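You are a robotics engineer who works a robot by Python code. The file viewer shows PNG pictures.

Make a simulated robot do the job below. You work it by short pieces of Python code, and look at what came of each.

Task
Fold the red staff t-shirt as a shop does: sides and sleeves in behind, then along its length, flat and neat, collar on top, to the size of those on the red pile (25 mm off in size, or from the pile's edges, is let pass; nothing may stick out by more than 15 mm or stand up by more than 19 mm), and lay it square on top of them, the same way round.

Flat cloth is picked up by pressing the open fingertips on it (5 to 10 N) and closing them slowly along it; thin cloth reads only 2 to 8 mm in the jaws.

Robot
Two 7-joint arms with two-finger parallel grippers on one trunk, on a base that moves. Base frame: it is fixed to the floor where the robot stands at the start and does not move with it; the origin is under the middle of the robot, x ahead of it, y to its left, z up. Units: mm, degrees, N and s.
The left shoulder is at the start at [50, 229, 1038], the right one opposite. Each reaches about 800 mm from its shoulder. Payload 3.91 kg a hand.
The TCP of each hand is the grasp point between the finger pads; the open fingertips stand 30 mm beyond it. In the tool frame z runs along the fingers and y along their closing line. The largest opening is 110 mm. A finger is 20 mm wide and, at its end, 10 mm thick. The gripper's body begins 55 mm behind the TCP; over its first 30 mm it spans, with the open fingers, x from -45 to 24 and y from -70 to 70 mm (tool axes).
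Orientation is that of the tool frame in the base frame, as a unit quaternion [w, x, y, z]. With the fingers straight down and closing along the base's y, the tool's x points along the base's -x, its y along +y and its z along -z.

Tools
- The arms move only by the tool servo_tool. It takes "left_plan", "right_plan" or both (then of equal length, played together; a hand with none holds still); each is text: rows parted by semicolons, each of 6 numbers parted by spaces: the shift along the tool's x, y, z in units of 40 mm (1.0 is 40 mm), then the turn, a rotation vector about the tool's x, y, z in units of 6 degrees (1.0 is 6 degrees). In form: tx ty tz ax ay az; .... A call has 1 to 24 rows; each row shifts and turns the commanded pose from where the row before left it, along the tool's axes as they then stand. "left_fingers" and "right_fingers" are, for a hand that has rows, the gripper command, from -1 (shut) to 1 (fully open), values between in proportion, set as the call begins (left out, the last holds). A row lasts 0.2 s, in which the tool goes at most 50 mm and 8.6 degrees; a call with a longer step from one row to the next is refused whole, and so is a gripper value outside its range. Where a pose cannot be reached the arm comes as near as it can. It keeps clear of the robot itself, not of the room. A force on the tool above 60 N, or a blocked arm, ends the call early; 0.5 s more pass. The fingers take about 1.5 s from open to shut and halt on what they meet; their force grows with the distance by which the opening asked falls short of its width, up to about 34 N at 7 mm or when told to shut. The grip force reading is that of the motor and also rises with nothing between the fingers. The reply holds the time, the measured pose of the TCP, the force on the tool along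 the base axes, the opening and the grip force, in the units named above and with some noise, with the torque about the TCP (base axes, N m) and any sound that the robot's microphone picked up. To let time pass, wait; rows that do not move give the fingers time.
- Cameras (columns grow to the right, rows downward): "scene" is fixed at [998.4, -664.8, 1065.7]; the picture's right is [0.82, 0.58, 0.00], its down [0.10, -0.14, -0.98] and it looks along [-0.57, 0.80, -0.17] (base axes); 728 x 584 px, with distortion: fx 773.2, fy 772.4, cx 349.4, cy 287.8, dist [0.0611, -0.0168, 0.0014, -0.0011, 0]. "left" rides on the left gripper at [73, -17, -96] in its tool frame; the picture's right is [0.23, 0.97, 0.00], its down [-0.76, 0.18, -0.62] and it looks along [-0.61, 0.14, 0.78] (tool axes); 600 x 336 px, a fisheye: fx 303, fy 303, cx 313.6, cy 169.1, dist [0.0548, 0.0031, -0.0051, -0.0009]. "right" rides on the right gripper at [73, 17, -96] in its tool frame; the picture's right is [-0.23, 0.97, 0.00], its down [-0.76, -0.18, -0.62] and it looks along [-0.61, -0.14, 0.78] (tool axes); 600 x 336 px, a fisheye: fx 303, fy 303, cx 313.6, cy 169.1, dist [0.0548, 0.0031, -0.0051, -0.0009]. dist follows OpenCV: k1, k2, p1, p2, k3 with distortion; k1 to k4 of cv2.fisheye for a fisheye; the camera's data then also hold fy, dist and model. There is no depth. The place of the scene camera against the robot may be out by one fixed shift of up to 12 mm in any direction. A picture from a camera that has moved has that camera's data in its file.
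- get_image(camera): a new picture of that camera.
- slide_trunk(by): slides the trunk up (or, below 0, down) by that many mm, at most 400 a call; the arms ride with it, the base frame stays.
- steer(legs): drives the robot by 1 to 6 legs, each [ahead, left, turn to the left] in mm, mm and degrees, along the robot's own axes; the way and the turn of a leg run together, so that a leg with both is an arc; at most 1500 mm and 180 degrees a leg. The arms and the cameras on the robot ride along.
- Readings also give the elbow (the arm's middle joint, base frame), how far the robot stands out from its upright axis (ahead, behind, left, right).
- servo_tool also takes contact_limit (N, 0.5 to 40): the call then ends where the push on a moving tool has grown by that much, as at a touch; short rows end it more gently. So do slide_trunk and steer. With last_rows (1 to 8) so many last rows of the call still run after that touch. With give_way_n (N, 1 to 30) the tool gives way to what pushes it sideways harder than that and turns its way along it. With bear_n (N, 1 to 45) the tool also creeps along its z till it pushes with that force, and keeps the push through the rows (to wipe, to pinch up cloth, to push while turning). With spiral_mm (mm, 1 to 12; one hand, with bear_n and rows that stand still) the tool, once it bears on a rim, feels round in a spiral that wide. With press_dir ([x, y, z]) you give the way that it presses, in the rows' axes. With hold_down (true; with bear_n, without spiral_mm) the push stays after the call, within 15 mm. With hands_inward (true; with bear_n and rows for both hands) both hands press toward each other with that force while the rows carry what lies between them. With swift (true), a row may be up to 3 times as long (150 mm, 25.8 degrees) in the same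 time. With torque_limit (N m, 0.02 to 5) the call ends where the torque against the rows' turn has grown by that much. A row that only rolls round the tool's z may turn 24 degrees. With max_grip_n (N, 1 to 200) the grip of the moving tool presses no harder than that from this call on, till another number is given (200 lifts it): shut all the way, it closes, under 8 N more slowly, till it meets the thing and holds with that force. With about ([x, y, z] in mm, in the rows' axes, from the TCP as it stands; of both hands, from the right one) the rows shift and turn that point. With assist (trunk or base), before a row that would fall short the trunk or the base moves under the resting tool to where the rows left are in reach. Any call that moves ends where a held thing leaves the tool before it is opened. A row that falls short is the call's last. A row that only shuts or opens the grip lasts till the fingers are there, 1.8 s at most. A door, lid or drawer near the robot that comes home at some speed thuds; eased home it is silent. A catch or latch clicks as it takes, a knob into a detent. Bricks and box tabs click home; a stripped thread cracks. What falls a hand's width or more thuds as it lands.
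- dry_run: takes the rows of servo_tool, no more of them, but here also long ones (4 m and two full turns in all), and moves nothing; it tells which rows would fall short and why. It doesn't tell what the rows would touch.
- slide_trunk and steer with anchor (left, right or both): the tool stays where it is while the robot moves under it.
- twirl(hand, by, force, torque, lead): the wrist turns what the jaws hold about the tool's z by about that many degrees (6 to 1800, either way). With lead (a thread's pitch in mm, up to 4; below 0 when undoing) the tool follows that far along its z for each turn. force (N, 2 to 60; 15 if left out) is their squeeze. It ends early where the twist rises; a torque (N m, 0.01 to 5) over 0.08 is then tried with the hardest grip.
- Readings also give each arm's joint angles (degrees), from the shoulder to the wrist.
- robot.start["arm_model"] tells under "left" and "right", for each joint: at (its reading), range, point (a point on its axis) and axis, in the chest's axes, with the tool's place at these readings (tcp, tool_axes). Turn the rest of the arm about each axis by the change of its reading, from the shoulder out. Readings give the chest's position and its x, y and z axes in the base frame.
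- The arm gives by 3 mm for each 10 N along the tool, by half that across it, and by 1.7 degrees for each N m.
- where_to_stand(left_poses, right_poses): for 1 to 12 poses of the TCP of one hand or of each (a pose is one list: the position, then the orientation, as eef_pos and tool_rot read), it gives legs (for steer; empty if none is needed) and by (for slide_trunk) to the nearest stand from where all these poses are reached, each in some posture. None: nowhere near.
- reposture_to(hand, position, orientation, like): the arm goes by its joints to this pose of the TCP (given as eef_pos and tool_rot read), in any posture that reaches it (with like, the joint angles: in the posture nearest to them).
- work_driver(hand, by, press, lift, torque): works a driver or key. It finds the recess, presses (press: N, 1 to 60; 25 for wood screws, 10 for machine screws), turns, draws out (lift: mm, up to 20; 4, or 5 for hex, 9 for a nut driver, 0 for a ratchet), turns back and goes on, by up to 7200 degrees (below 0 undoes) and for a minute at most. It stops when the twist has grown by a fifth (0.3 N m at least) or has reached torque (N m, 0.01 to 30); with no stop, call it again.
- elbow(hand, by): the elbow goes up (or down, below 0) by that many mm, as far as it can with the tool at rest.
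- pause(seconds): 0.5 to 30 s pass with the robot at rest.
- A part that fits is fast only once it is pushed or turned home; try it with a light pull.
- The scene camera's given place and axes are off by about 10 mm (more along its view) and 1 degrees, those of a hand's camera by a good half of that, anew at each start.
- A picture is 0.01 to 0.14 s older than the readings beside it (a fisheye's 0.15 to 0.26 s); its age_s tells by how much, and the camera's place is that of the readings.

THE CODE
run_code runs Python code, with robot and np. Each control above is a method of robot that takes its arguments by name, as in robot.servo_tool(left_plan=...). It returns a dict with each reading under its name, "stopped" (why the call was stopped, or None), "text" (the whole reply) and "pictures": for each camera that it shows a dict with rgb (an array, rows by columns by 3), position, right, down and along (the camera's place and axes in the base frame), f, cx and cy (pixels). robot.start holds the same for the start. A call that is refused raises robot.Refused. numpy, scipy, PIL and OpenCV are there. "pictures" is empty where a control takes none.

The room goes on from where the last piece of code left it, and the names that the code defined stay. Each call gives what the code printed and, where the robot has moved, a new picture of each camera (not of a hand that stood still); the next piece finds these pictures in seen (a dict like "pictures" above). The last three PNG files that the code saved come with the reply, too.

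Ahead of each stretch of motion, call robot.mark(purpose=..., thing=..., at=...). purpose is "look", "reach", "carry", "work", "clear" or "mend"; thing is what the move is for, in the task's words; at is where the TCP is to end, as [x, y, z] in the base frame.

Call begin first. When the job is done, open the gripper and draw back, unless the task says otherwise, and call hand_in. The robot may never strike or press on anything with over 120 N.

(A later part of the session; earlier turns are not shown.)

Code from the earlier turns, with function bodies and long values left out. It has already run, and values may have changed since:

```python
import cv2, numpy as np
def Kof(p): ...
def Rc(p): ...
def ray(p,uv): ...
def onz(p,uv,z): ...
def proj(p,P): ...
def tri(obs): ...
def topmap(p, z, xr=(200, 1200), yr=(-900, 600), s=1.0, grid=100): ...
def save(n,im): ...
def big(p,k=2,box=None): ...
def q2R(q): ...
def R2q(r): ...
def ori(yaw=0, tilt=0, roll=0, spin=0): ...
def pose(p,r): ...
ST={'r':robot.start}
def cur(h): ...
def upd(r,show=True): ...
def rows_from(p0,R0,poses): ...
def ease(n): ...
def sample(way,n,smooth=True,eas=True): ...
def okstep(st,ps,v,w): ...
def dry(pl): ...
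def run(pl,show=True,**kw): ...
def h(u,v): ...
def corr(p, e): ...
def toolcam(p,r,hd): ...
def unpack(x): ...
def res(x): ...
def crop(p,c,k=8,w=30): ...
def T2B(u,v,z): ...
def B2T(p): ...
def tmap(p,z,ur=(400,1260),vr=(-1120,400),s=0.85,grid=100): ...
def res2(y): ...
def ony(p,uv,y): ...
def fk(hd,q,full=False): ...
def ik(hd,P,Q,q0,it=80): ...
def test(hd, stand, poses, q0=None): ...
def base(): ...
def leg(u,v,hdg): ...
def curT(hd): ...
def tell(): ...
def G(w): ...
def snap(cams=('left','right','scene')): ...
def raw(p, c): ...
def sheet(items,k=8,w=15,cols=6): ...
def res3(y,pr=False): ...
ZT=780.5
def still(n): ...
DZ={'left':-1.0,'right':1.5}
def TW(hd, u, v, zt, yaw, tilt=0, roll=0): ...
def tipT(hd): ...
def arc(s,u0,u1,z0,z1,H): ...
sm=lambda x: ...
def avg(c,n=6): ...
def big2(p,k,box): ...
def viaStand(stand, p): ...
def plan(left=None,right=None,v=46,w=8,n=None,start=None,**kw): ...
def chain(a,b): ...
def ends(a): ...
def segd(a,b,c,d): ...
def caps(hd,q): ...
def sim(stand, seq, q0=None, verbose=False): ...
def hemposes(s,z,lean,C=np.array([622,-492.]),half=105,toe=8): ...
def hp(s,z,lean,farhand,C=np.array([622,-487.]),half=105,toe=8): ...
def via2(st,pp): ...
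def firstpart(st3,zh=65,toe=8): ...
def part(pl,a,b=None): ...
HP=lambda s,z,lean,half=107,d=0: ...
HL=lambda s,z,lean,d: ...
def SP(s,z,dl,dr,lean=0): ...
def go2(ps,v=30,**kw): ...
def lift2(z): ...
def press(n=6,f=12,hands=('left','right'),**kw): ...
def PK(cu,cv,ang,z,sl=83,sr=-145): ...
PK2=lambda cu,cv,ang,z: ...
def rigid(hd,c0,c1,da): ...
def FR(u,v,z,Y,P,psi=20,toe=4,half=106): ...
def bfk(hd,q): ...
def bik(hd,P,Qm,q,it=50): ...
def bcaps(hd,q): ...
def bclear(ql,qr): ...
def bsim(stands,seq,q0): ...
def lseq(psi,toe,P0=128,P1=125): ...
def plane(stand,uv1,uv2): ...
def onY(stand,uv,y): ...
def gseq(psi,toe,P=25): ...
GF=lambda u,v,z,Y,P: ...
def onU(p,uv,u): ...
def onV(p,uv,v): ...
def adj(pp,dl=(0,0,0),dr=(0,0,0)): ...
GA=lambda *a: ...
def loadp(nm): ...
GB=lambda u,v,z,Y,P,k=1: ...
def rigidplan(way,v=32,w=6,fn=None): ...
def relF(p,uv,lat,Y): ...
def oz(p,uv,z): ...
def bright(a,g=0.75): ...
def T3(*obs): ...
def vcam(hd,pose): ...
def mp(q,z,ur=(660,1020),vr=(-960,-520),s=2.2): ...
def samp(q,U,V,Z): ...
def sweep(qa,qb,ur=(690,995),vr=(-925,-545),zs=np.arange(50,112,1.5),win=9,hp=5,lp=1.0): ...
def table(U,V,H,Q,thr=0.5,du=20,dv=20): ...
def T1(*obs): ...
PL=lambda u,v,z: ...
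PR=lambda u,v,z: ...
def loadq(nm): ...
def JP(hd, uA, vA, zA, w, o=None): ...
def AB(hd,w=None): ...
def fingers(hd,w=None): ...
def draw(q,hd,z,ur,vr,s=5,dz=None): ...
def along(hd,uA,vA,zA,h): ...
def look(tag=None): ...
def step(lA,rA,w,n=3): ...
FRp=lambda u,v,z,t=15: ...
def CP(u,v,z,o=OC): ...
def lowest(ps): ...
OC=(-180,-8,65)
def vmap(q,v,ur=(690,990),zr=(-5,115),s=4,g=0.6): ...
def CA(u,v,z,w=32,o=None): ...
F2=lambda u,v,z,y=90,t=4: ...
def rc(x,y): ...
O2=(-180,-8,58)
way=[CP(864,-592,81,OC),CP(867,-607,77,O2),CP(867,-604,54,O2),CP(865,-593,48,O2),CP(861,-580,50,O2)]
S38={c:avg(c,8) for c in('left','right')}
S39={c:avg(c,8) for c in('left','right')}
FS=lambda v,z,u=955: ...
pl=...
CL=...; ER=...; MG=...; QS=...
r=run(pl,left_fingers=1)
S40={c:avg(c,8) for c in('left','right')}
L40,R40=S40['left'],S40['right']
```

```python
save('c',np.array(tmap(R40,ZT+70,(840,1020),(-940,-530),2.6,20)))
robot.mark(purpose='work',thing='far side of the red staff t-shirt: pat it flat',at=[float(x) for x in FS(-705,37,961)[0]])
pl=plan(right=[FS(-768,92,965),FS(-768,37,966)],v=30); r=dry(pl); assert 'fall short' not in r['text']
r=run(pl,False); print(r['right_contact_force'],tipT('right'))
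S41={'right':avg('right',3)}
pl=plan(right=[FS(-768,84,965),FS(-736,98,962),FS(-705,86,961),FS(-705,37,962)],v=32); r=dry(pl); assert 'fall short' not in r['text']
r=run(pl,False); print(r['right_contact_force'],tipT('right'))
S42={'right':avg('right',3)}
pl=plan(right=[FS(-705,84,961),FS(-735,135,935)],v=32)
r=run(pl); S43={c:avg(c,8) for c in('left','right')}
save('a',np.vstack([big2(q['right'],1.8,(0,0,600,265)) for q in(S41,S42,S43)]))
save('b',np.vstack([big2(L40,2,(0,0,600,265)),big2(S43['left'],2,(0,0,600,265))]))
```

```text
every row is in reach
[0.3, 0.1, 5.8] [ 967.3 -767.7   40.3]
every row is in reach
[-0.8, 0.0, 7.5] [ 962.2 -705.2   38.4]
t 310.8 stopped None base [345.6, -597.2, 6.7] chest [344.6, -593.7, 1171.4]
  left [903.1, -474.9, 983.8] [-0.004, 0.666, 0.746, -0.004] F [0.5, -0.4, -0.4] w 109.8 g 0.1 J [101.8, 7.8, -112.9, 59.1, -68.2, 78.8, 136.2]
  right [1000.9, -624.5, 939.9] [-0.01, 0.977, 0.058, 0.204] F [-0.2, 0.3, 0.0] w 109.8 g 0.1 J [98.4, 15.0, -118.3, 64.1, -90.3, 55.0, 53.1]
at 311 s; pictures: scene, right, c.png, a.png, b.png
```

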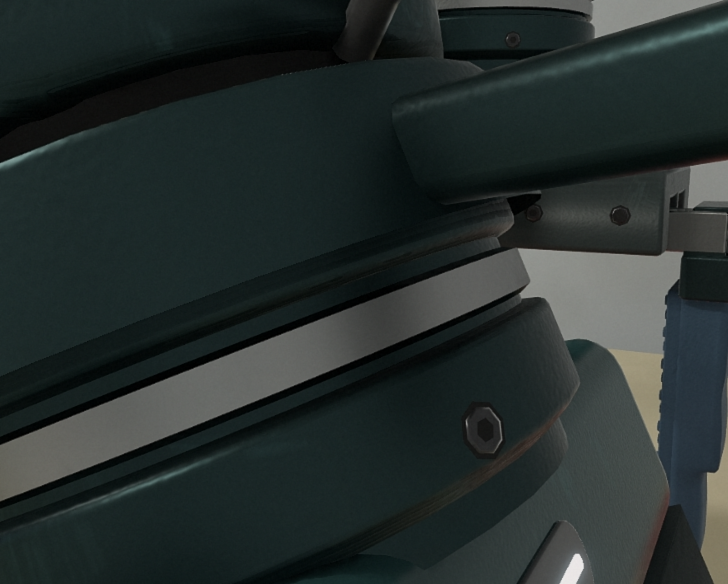

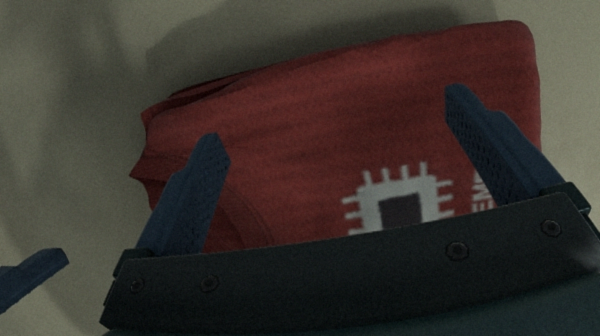

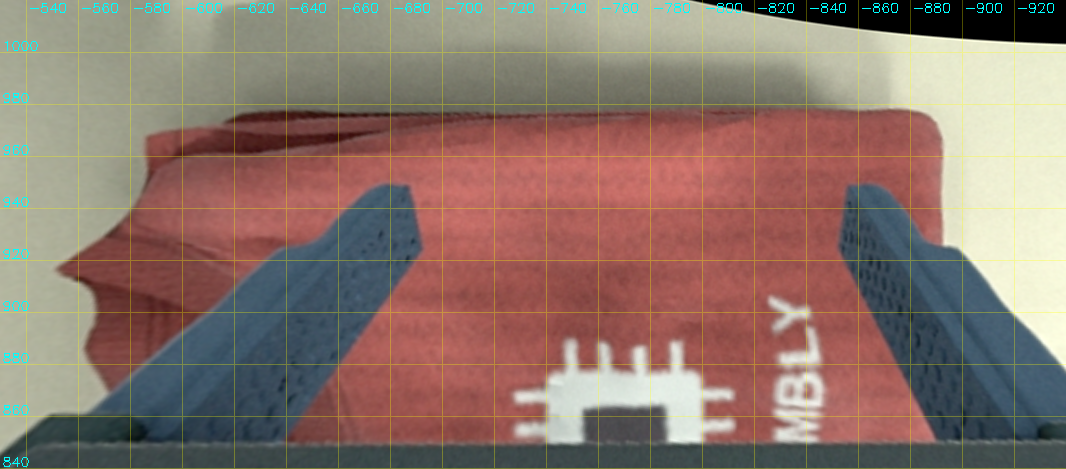

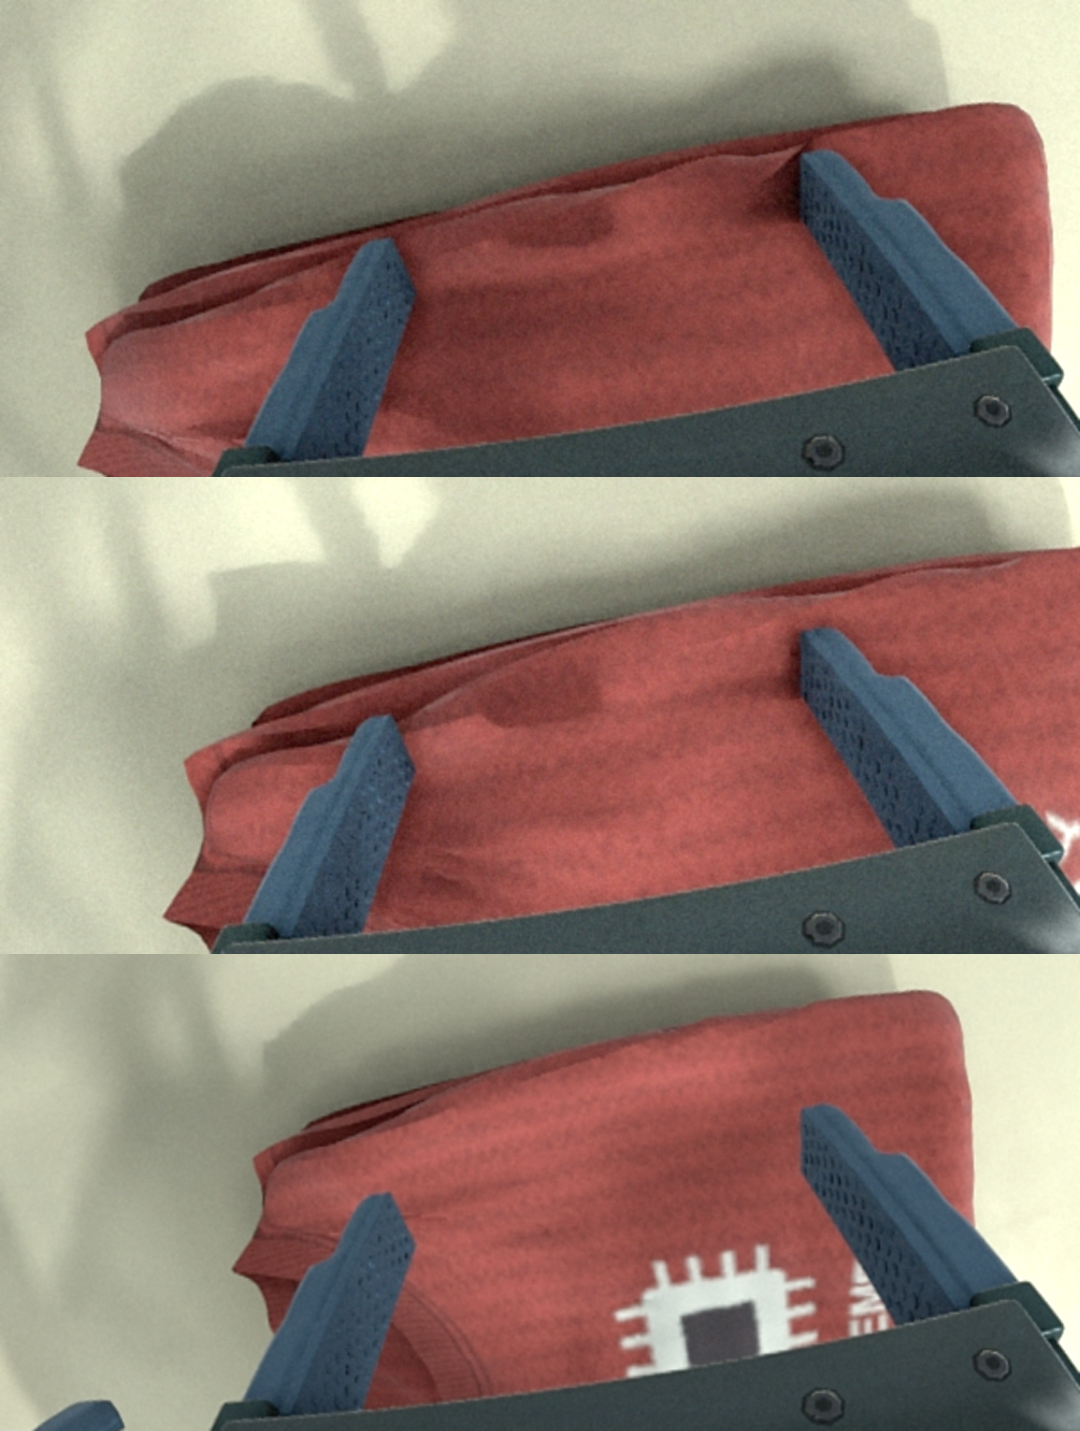

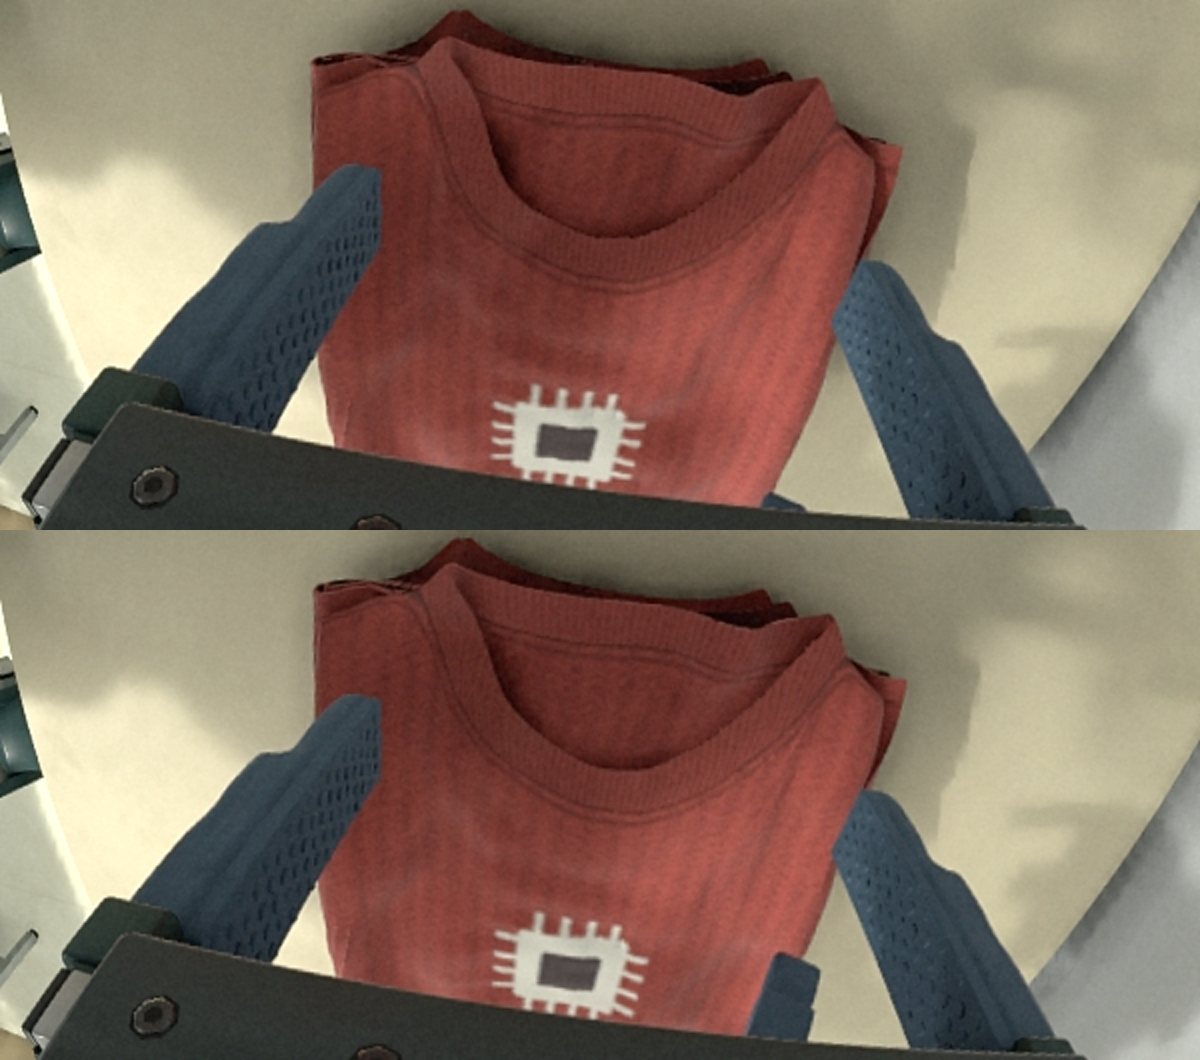

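```python
print(tipT('left'), tipT('right'))
S43={c:avg(c,12) for c in('left','right')}
L43,R43=S43['left'],S43['right']
U,V,H,Q=sweep(L43,R43,ur=(690,995),vr=(-905,-535),zs=np.arange(40,100,1.5),win=9); table(U,V,H,Q,0.45)
print('far neck',T3((L43,(832,85)),(R43,(258,350))),'far hem',T3((L43,(906,150)),(R43,(282,224))))
save('a',np.array(tmap(L43,ZT+62,(680,1000),(-820,-520),3,20)))
save('b',np.array(tmap(R43,ZT+62,(820,1000),(-920,-520),3,20)))
```

```text
[ 842.5 -575.2  174.3] [ 934.8 -735.1  130.4]
   u\v -540 -560 -580 -600 -620 -640 -660 -680 -700 -720 -740 -760 -780 -800 -820 -840 -860 -880 -900
   990    .   47   50   53   40    .    .    .    .    .   71   89   44   52    .    .    .    .    .
   970   46   46   52   55    .    .    .   49   56    .    .   40   44   49    .    .    .    .    .
   950   47   47   49   58   59   61   59    .   64    .    .   61    .    .    .    .    .    .    .
   930   61    .    .   56    .    .   61   62   64   64   62   61    .   56   56    .    .    .    .
   910    .    .   59    .    .    .    .   64   65   65   40    .    .   56   56    .    .    .    .
   890    .    .    .    .    .    .    .   65   65    .   62   62   64    .    .    .    .    .    .
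   870    .    .    .    .   58   58   61    .   65    .    .   64   64    .    .    .    .    .    .
   850    .    .    .    .   58   58    .    .    .    .    .   62   58    .    .    .    .    .    .
   830    .    .    .    .    .    .    .    .    .    .    .    .    .    .    .    .    .    .    .
   810    .    .    .    .    .    .    .    .    .    .    .    .    .    .    .    .    .    .    .
   790    .    .    .    .    .    .    .    .    .    .    .    .    .    .    .    .    .    .    .
   770    .    .    .    .    .    .    .    .    .    .    .    .    .    .    .    .    .    .    .
   750    .    .    .    .    .    .    .    .    .    .   67   67    .    .    .    .    .    .   65
   730    .    .    .    .    .    .    .    .    .    .   41   43    .    .    .    .    .    .    .
   710    .    .    .    .    .    .    .    .    .    .    .    .    .    .    .    .    .    .    .
far neck ([919.9, -546.7, 62.1], [[-0.5, 0.0], [-0.3, -0.3]]) far hem ([970.9, -567.6, 46.0], [[-0.4, -0.0], [-0.3, -0.3]])
at 311 s; pictures: a.png, b.png
```

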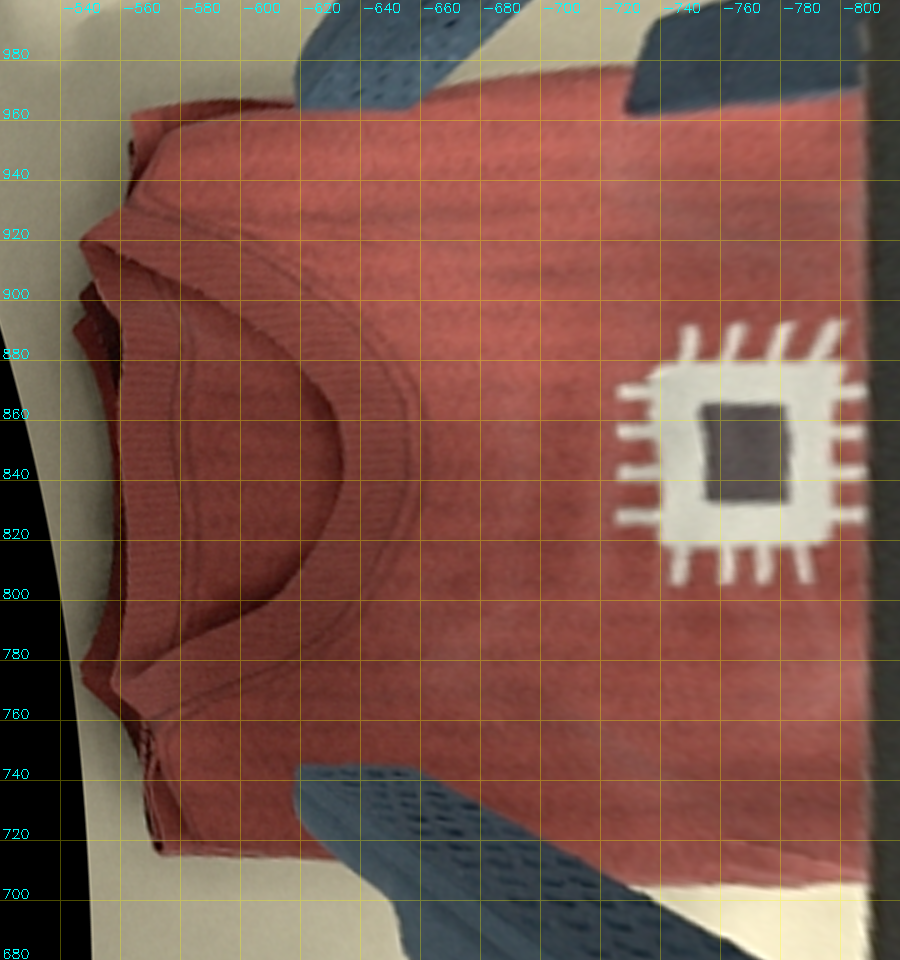

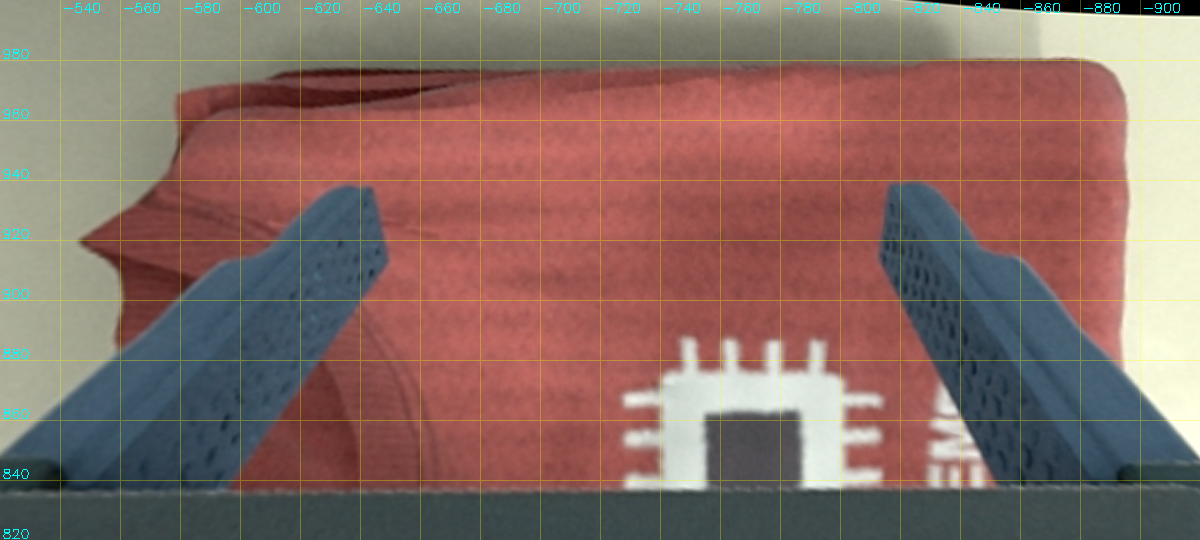

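```python
NS=lambda v,z,u=724,t=0: TW('right',u,v,z,180,t)
robot.mark(purpose='work',thing='near side of the red staff t-shirt: pat it flat',at=[float(x) for x in NS(-775,37)[0]])
pl=plan(right=[NS(-790,150,820,-10),NS(-780,125,735,-1)],v=40)
full={'right':(pl['right'][0],pl['right'][1]+[NS(-775,37),NS(-715,90),NS(-715,37)])}
r=dry(full); assert 'fall short' not in r['text']
ER,MG,CL,QS=bsim([tuple(base())+(1170,)],[(cur('left'),x) for x in full['right'][1]],{hd:ST['r'][hd+'_joint angles'] for hd in('left','right')}); print(np.round(CL[:,0])); assert CL.min()>15
r=run(pl); R44=avg('right',10); print(np.round(B2T(R44['position'])-[0,0,ZT]))
U,V,H,Q=sweep(L43,R44,ur=(690,835),vr=(-905,-535),zs=np.arange(40,100,1.5),win=9); table(U,V,H,Q,0.45,10)
save('a',big2(R44,2,(0,0,600,270)))
save('b',np.array(tmap(R44,ZT+70,(670,830),(-930,-530),3,20)))
```

```text
every row is in reach
[ 75.  89. 103. 111. 112. 117. 121. 142.  87.  88.]
t 313.0 stopped None base [345.7, -597.2, 6.7] chest [344.6, -594.0, 1169.9]
  left [903.1, -475.0, 984.0] [-0.004, 0.666, 0.746, -0.004] F [0.5, -0.3, -0.5] w 109.8 g 0.1 J [102.0, 7.8, -112.9, 59.1, -68.2, 79.0, 136.2]
  right [819.0, -690.9, 936.7] [-0.001, 0.998, 0.059, 0.009] F [0.1, -0.1, 0.2] w 109.8 g 0.1 J [107.0, 34.5, -120.2, 102.1, -80.8, 67.0, 62.5]
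[ 806. -791.  255.]
   u\v -540 -560 -580 -600 -620 -640 -660 -680 -700 -720 -740 -760 -780 -800 -820 -840 -860 -880 -900
   830    .   53    .    .   58   58    .    .    .    .    .    .    .    .    .    .    .    .    .
   820   55   55    .    .    .   58    .    .    .    .    .    .    .    .    .    .    .    .    .
   810   55   55    .   62   62    .    .    .    .    .    .    .    .    .    .    .    .    .    .
   800   56   56   56   61   62    .    .    .    .    .    .    .    .    .    .    .    .    .    .
   790   58   58   56   59   62    .    .    .    .    .    .    .    .    .    .    .    .    .    .
   780    .    .   56    .    .    .   49    .    .    .    .    .    .    .    .    .    .    .    .
   770    .    .    .    .    .    .   44    .    .    .    .    .    .    .    .    .    .    .    .
   760    .    .    .    .    .    .    .    .   44    .    .    .    .   43    .    .    .    .    .
   750    .   59    .    .    .    .    .    .    .    .    .    .    .   41    .    .    .    .    .
   740    .    .    .    .    .    .    .    .    .    .    .    .    .    .    .    .    .    .    .
   730    .    .   52    .    .    .    .    .    .    .    .    .    .    .    .    .    .    .    .
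   720   43   52   52    .    .    .    .    .    .    .    .    .    .    .    .    .    .    .    .
   710   41   52    .    .    .    .    .    .    .    .    .    .    .   44    .    .    .    .    .
   700   40    .    .    .    .    .    .    .    .    .    .    .   43   43   41    .    .    .    .
at 313 s; pictures: scene, right, a.png, b.png
```

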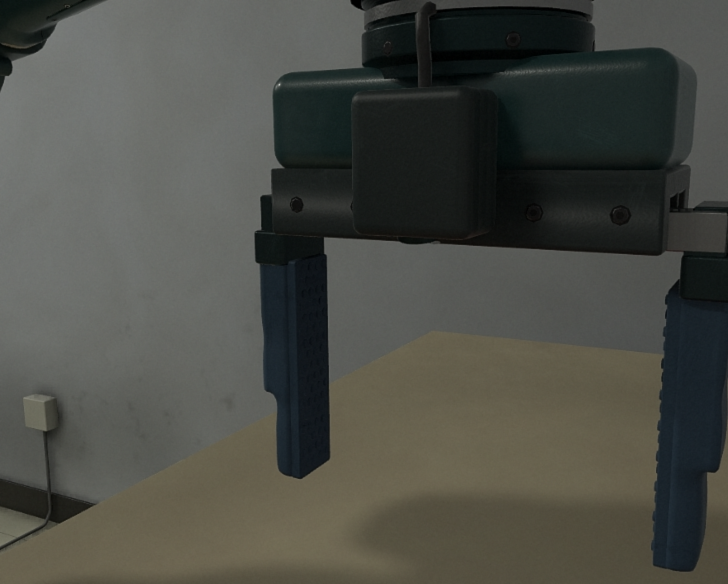

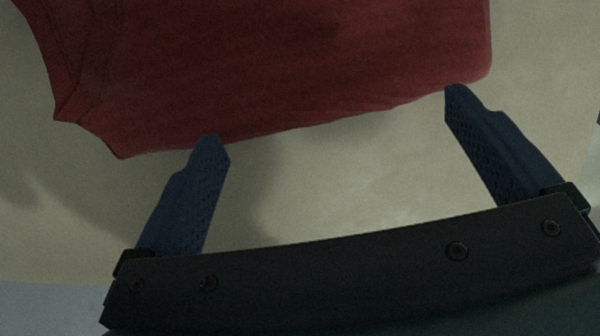

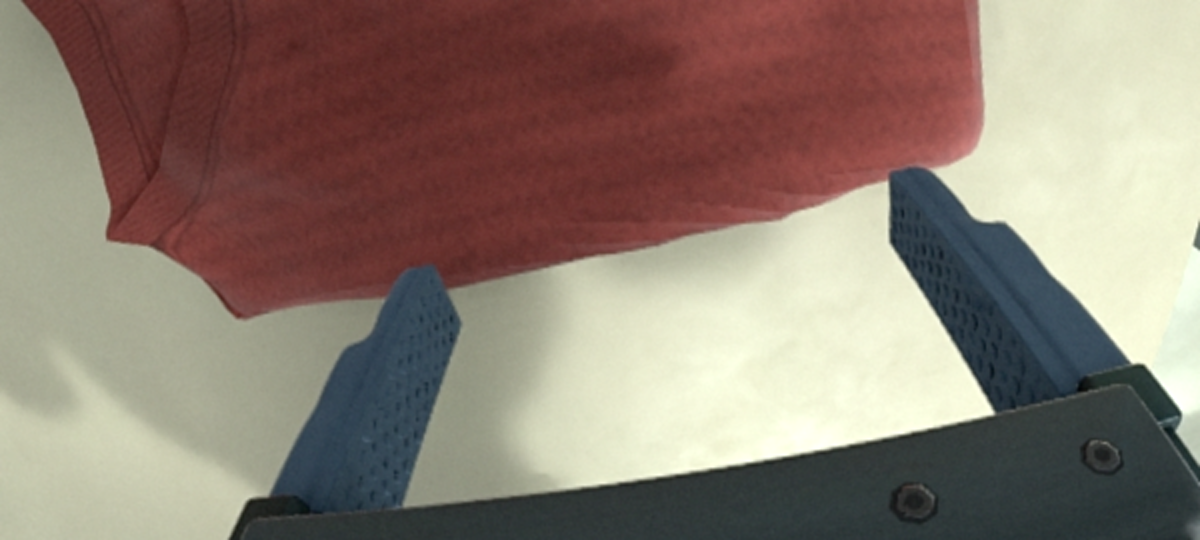

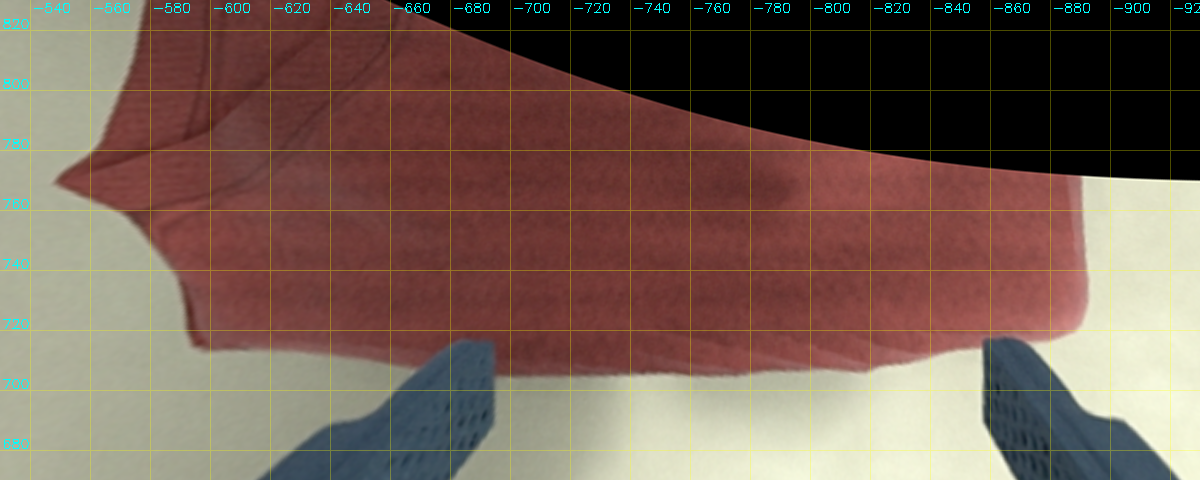

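```python
print('near neck',T3((L43,(455,33)),(R44,(108,237))))
pl=plan(right=[NS(-778,90,723),NS(-778,37,723)],v=28)
r=run(pl,False); print(r['right_contact_force'],tipT('right'))
R45=avg('right',3)
pl=plan(right=[NS(-778,82,723),NS(-747,96,722),NS(-716,84,721),NS(-716,37,721)],v=32)
r=run(pl,False); print(r['right_contact_force'],tipT('right'))
R46=avg('right',3)
pl=plan(right=[NS(-716,84,721),NS(-790,150,760,-14)],v=34); r=dry(pl); assert 'fall short' not in r['text']
r=run(pl); S47={c:avg(c,10) for c in('left','right')}
L47,R47=S47['left'],S47['right']
save('a',np.vstack([big2(q,1.8,(0,0,600,265)) for q in(R45,R46,R47)]))
save('b',np.vstack([big2(L43,2,(0,0,600,265)),big2(L47,2,(0,0,600,265))]))
U,V,H,Q=sweep(L47,R47,ur=(690,875),vr=(-905,-535),zs=np.arange(40,100,1.5),win=9); table(U,V,H,Q,0.45,10)
```

```text
near neck ([773.2, -554.8, 72.8], [[-4.2, -0.5], [-1.2, -3.4]])
[-0.9, 0.0, 6.1] [ 723.  -777.4   39.1]
[-0.9, -0.7, 7.6] [ 722.  -715.2   37.3]
every row is in reach
t 318.5 stopped None base [345.7, -597.2, 6.7] chest [344.8, -594.0, 1170.7]
  left [903.1, -475.0, 983.8] [-0.004, 0.666, 0.746, -0.004] F [0.6, -0.7, -0.3] w 109.8 g 0.0 J [101.9, 7.8, -112.9, 59.1, -68.2, 78.9, 136.2]
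  right [838.1, -700.9, 958.3] [-0.009, 0.991, 0.053, 0.121] F [-0.4, -0.1, 0.4] w 109.8 g 0.1 J [111.9, 38.0, -122.8, 108.9, -93.0, 61.5, 70.6]
   u\v -540 -560 -580 -600 -620 -640 -660 -680 -700 -720 -740 -760 -780 -800 -820 -840 -860 -880 -900
   870   55   55    .   52   59   59   62    .    .    .    .    .    .    .    .    .    .    .    .
   860   53   53    .   50   59   61   61   62    .    .    .    .    .    .    .    .    .    .    .
   850   53   53    .   50   61   61   61   64   62   61    .    .    .    .    .    .    .    .    .
   840   53   53    .   53   61   61   62   64   62   61   64   64    .    .    .    .    .    .    .
   830   53   53    .   55   59   61   62   64   62   61   62   62   59    .    .    .    .    .    .
   820   53   53    .    .   61   59   62   64   62   61   61   61   59   59    .    .    .    .    .
   810   53   55   55   61   62   61   64   61   61   61   59   61   61   59    .    .    .    .    .
   800   55   55    .   59   62   64   64   61   59   61   59   61   61   59    .    .    .    .    .
   790   55   56   56   59   61   64   64   47   58   59   59   61   61   49    .    .    .    .    .
   780    .    .   56   58    .   62   53   49   43   58   59   61   61    .    .    .    .    .    .
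   770    .    .    .    .    .   40   52   50   49   49   53   49   61    .    .    .    .    .    .
   760    .    .    .    .    .   40   50   50   50   49   53   46   61    .    .    .    .    .    .
   750    .   59    .    .    .   40    .   46   43   49   47   40   61    .    .    .    .    .   88
   740    .    .    .    .    .    .    .    .    .    .   47   40   61    .    .    .    .    .   88
   730    .    .    .    .    .    .    .    .    .    .   47   43   56    .    .    .    .    .   88
   720    .   50   50    .    .    .    .    .    .    .    .   43   44   44    .    .    .    .    .
   710   40   52    .    .    .    .    .    .    .    .    .   40   40   41   40    .    .    .    .
   700   40    .    .    .    .    .    .    .    .    .    .   40   40   40   40    .    .    .    .
at 318 s; pictures: scene, right, a.png, b.png
```

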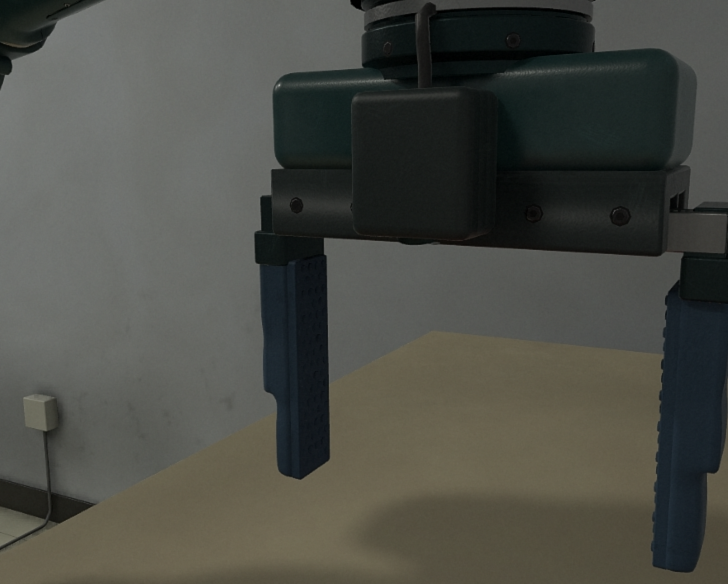

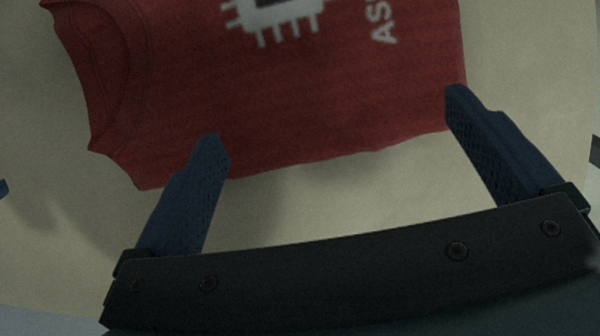

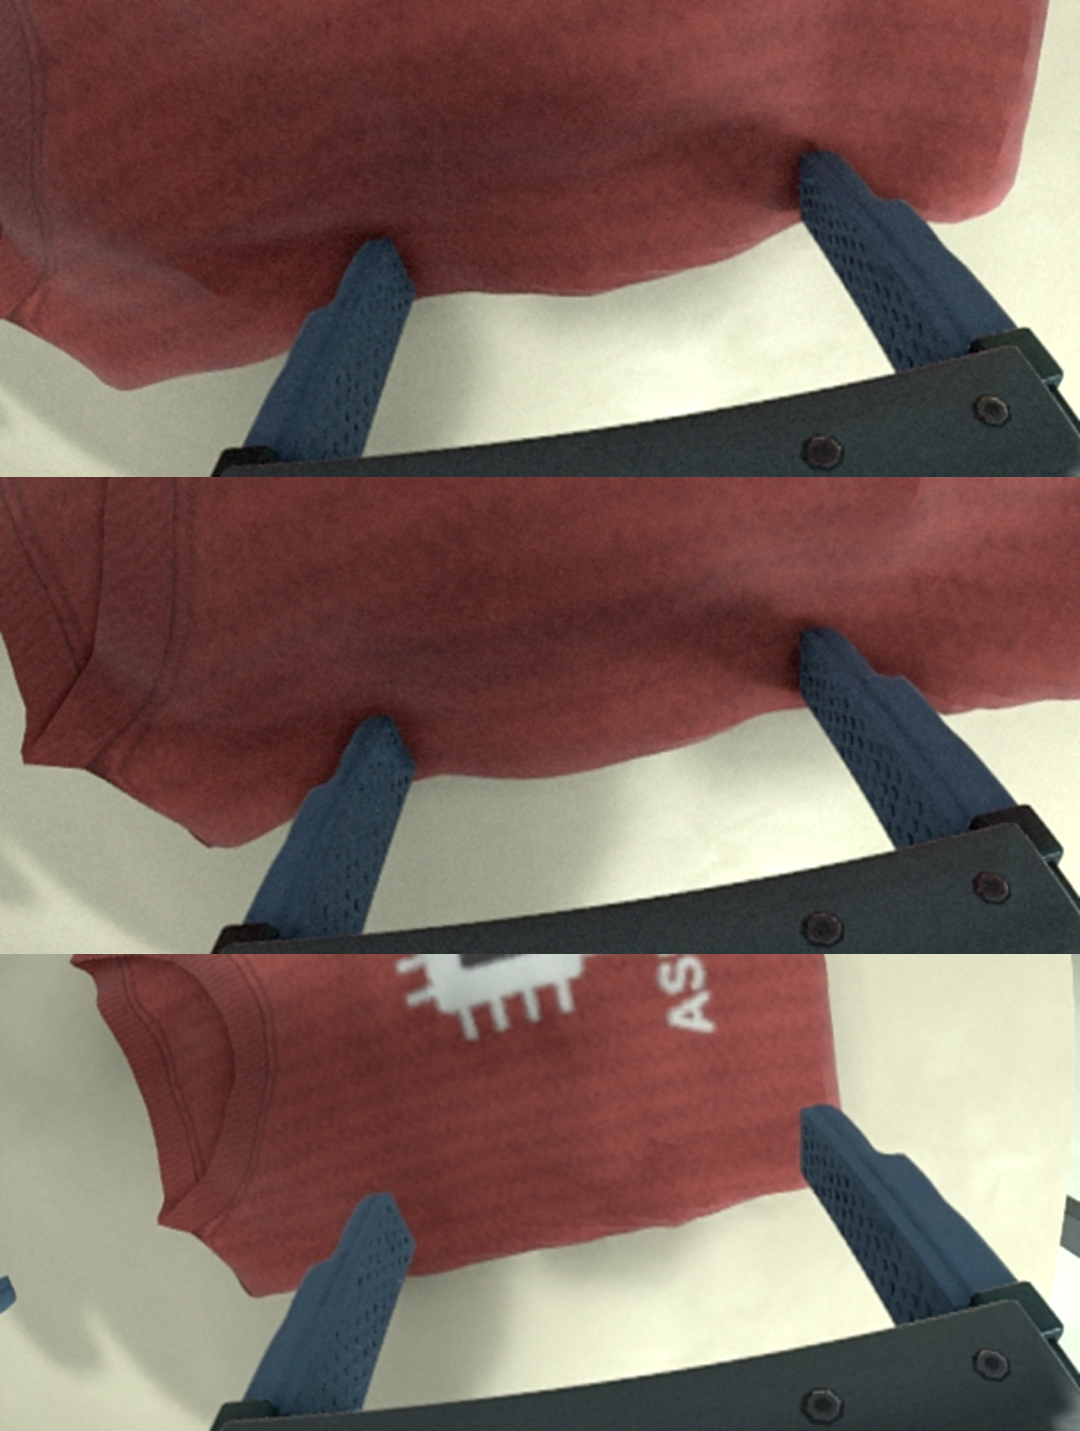

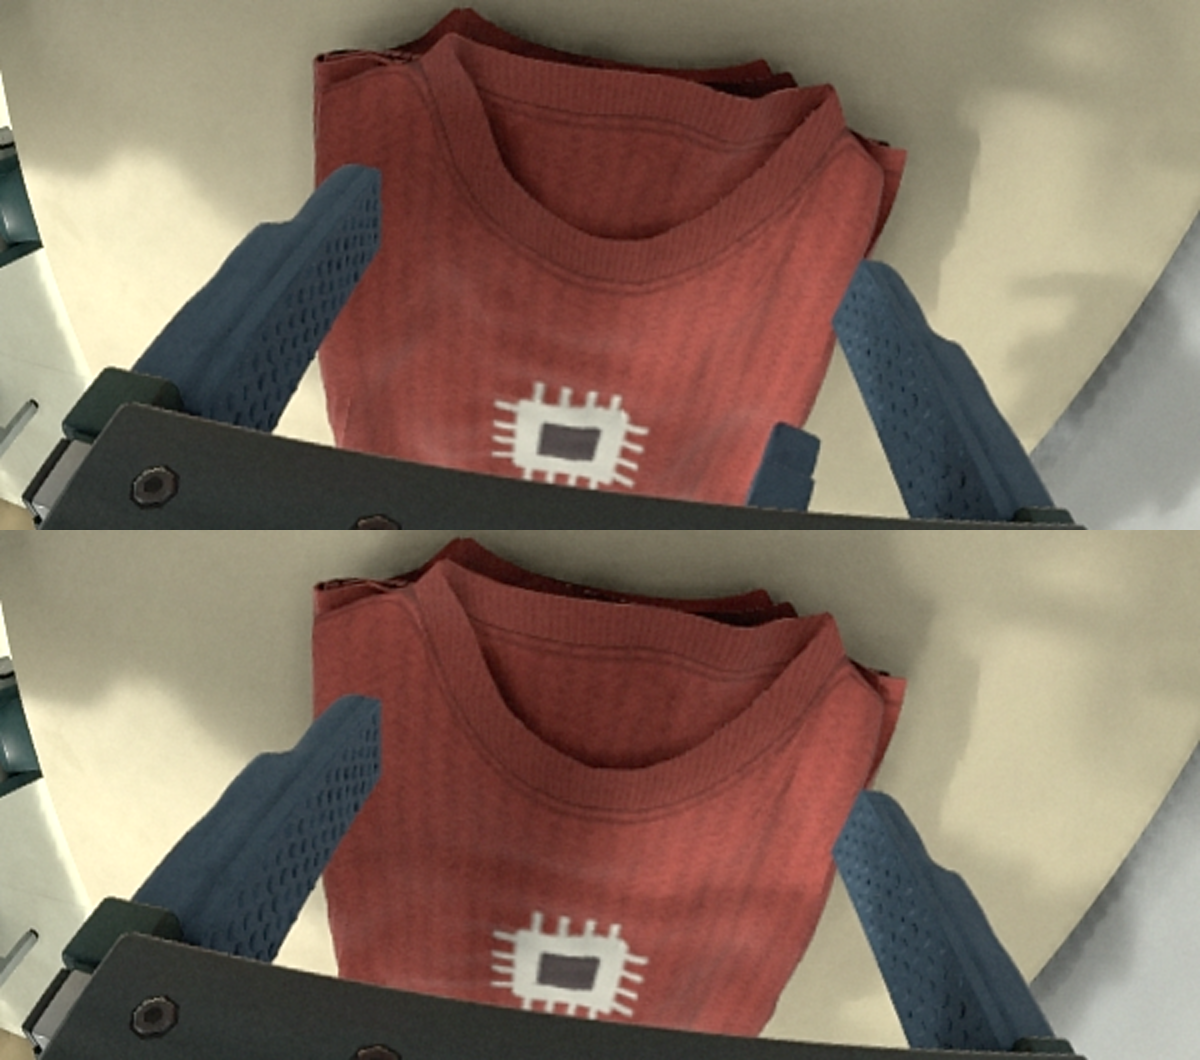

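```python
OF=(-205,-31,22); ON=(-155,-6,21)
def nudge(o,corner,d,up=0,depth=10):
    m=ori(*o); z=m.apply([0,0,1]); y=m.apply([0,1,0]); y=y*np.sign(y[1]); h=-np.array([y[0],y[1],0]); h/=np.linalg.norm(h)
    A=np.array(corner,float)+depth*z+d*h+[0,0,up]
    return JP('left',*A,110,o)
CF=(970.7,-567,47); CN=(709.5,-576,50)
for o in(OF,ON): print(np.round(ori(*o).as_matrix().T,2).tolist())
pl=plan(left=[TW('left',900,-575,150,-150,-16,10),nudge(OF,CF,-12,45),nudge(OF,CF,-9,0)],v=36)
seq=pl['left'][1]+[nudge(OF,CF,12),nudge(OF,CF,-10,40),nudge(ON,CN,-10,50),nudge(ON,CN,-9),nudge(ON,CN,9)]
ER,MG,CL,QS=bsim([tuple(base())+(1170,)],[(x,cur('right')) for x in seq],{hd:ST['r'][hd+'_joint angles'] for hd in('left','right')})
print(np.round(ER[:,0].max(),1),np.round(MG[:,0]),np.round(CL[:,0]))
r=dry({'left':(pl['left'][0],seq)})
def tips2(ps,w=110):
    p_,o=ps; return [np.round(B2T(p_+o.apply([0,s*w/2,30]))-[0,0,ZT+DZ['left']]).astype(int).tolist() for s in(1,-1)]
for x in seq[-11:]: print(tips2(x),lowest(x))
```

```text
[[0.86, -0.19, 0.48], [-0.39, -0.84, 0.37], [0.33, -0.51, -0.79]]
[[0.89, 0.45, 0.1], [0.39, -0.85, 0.36], [0.25, -0.28, -0.93]]
0.0 [24. 25. 25. 26. 26. 26. 27. 27. 27. 27. 26. 24. 22. 20. 18. 15. 14. 15. 17. 35. 35. 35.] [130. 135. 139. 139. 139. 140. 141. 142. 146. 149. 154. 160. 166. 172. 178. 183. 190. 172. 179.  72.  90.  76.]
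every row is in reach
[[940, -643, 153], [935, -538, 119]] [ 860. -509.  172.]
[[943, -648, 148], [952, -544, 111]] [ 880. -504.  161.]
[[942, -651, 141], [967, -551, 102]] [ 898. -500.  147.]
[[939, -653, 130], [977, -558, 89]] [ 913. -498.  130.]
[[936, -655, 105], [979, -563, 64]] [ 918. -498.  103.]
[[935, -656, 80], [978, -564, 39]] [ 917. -500.   78.]
[[926, -675, 80], [969, -583, 39]] [ 908. -519.   78.]
[[935, -655, 120], [978, -563, 79]] [ 917. -499.  118.]
[[751, -663, 130], [708, -570, 91]] [ 641. -554.  159.]
[[752, -664, 80], [708, -571, 41]] [ 642. -555.  109.]
[[759, -680, 80], [716, -587, 41]] [ 649. -571.  109.]
at 318 s; pictures: scene
```

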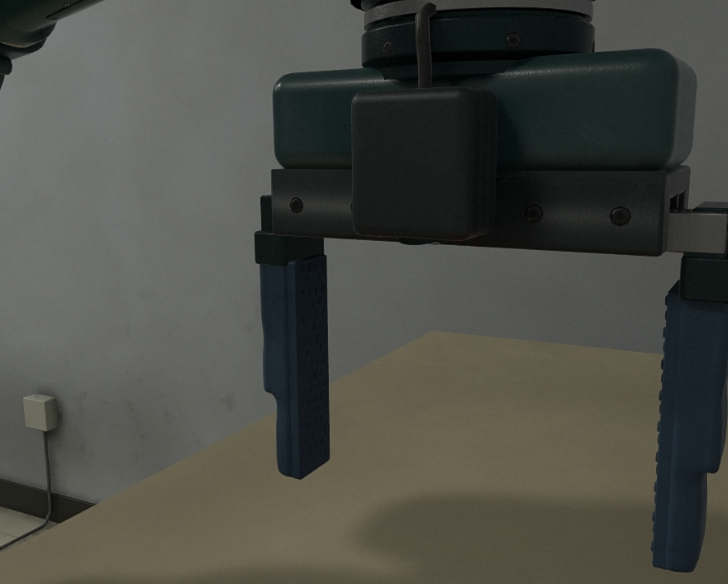

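```python
robot.mark(purpose='reach',thing='far hem corner of the red staff t-shirt',at=[float(x) for x in nudge(OF,CF,-9)[0]])
r=run(part(pl,0,len(pl['left'][1])))
S48={c:avg(c,8) for c in('left','right')}; L48=S48['left']
print(AB('left'),np.round(B2T(L48['position'])-[0,0,ZT]))
save('a',big2(L48,2,(0,0,600,280)))
save('b',np.hstack([draw(L48,'left',z,(890,1010),(-650,-530)) for z in(47,57)]))
```

```text
t 322.4 stopped None base [345.7, -597.2, 6.7] chest [344.7, -593.9, 1170.7]
  left [1008.6, -482.6, 863.9] [0.222, 0.942, -0.1, 0.232] F [0.4, -0.3, 0.4] w 109.8 g 0.1 J [75.4, 8.8, -93.1, 38.2, -71.7, 43.4, -1.0]
  right [838.0, -700.5, 958.1] [-0.008, 0.991, 0.054, 0.121] F [-0.4, 0.0, 0.2] w 109.8 g 0.1 J [111.9, 37.9, -122.8, 108.8, -93.0, 61.6, 70.6]
(array([ 978.2, -563.8,   40.2]), array([ 935.4, -656.3,   81. ])) [ 981. -550.  184.]
at 322 s; pictures: scene, left, a.png, b.png
```

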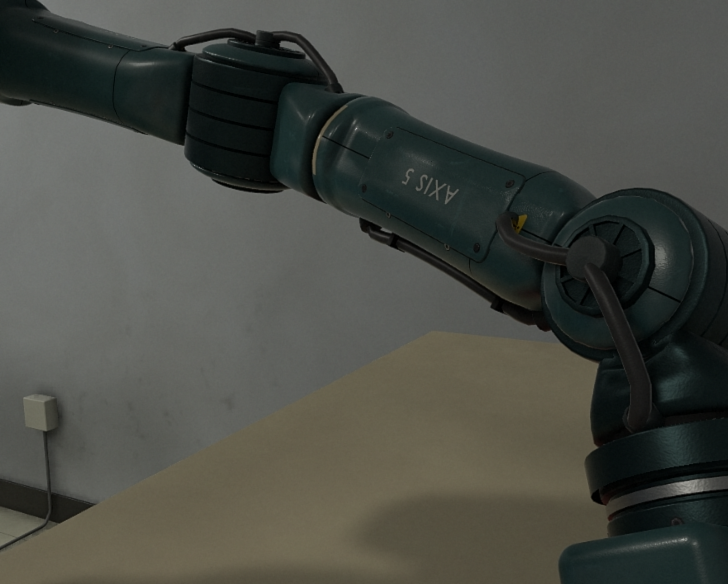

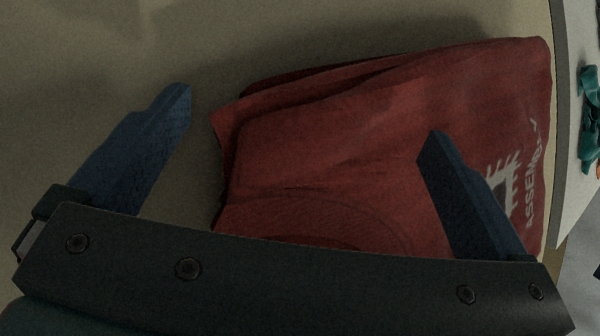

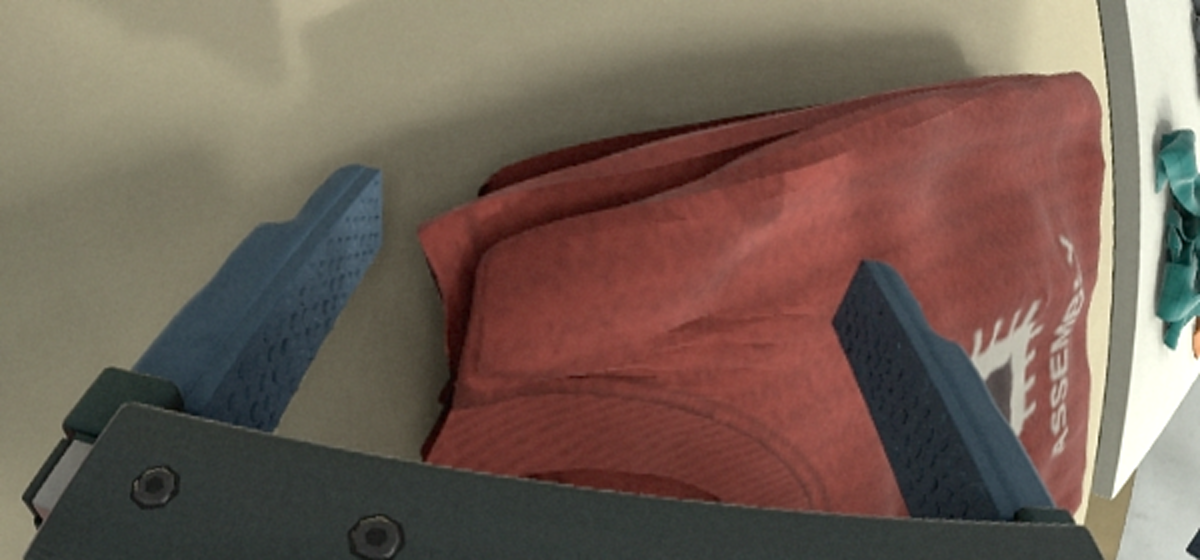

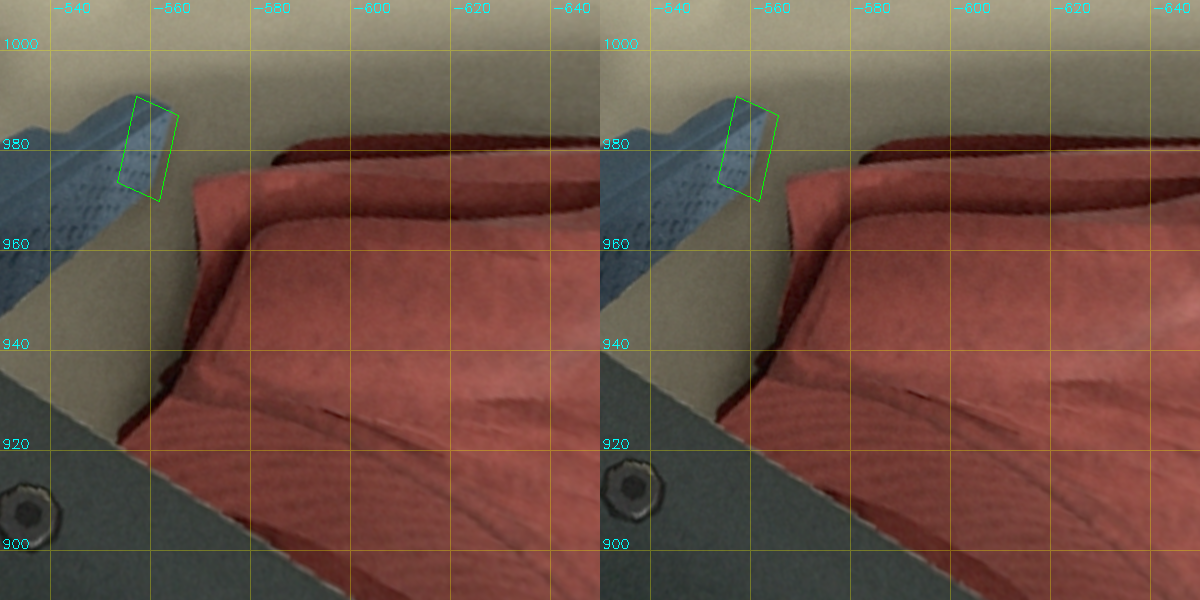

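```python
robot.mark(purpose='work',thing='far hem corner of the red staff t-shirt: tuck it in',at=[float(x) for x in nudge(OF,CF,13,-3)[0]])
r=run(plan(left=[nudge(OF,CF,-4,-3),nudge(OF,CF,13,-3)],v=7),False)
L49=avg('left',4); print(r['left_contact_force'])
r=run(plan(left=[nudge(OF,CF,-6,-2),nudge(OF,CF,-12,25)],v=14))
L50=avg('left',8)
save('a',np.vstack([big2(q,2,(0,0,600,265)) for q in(L49,L50)]))
save('b',np.hstack([np.array(tmap(q,ZT+52,(890,1010),(-650,-530),4,20)) for q in(L48,L49,L50)]))
```

```text
[0.8, -0.1, 0.1]
t 325.2 stopped None base [345.6, -597.2, 6.7] chest [344.7, -593.9, 1170.7]
  left [1009.5, -479.8, 888.7] [0.224, 0.942, -0.099, 0.229] F [0.5, -0.4, 0.4] w 109.8 g 0.1 J [78.0, 10.5, -93.2, 41.2, -72.1, 45.2, 1.6]
  right [838.0, -700.5, 958.0] [-0.008, 0.991, 0.054, 0.121] F [-0.4, -0.2, 0.2] w 109.8 g 0.1 J [111.9, 37.9, -122.8, 108.8, -93.0, 61.6, 70.6]
at 325 s; pictures: scene, left, a.png, b.png
```

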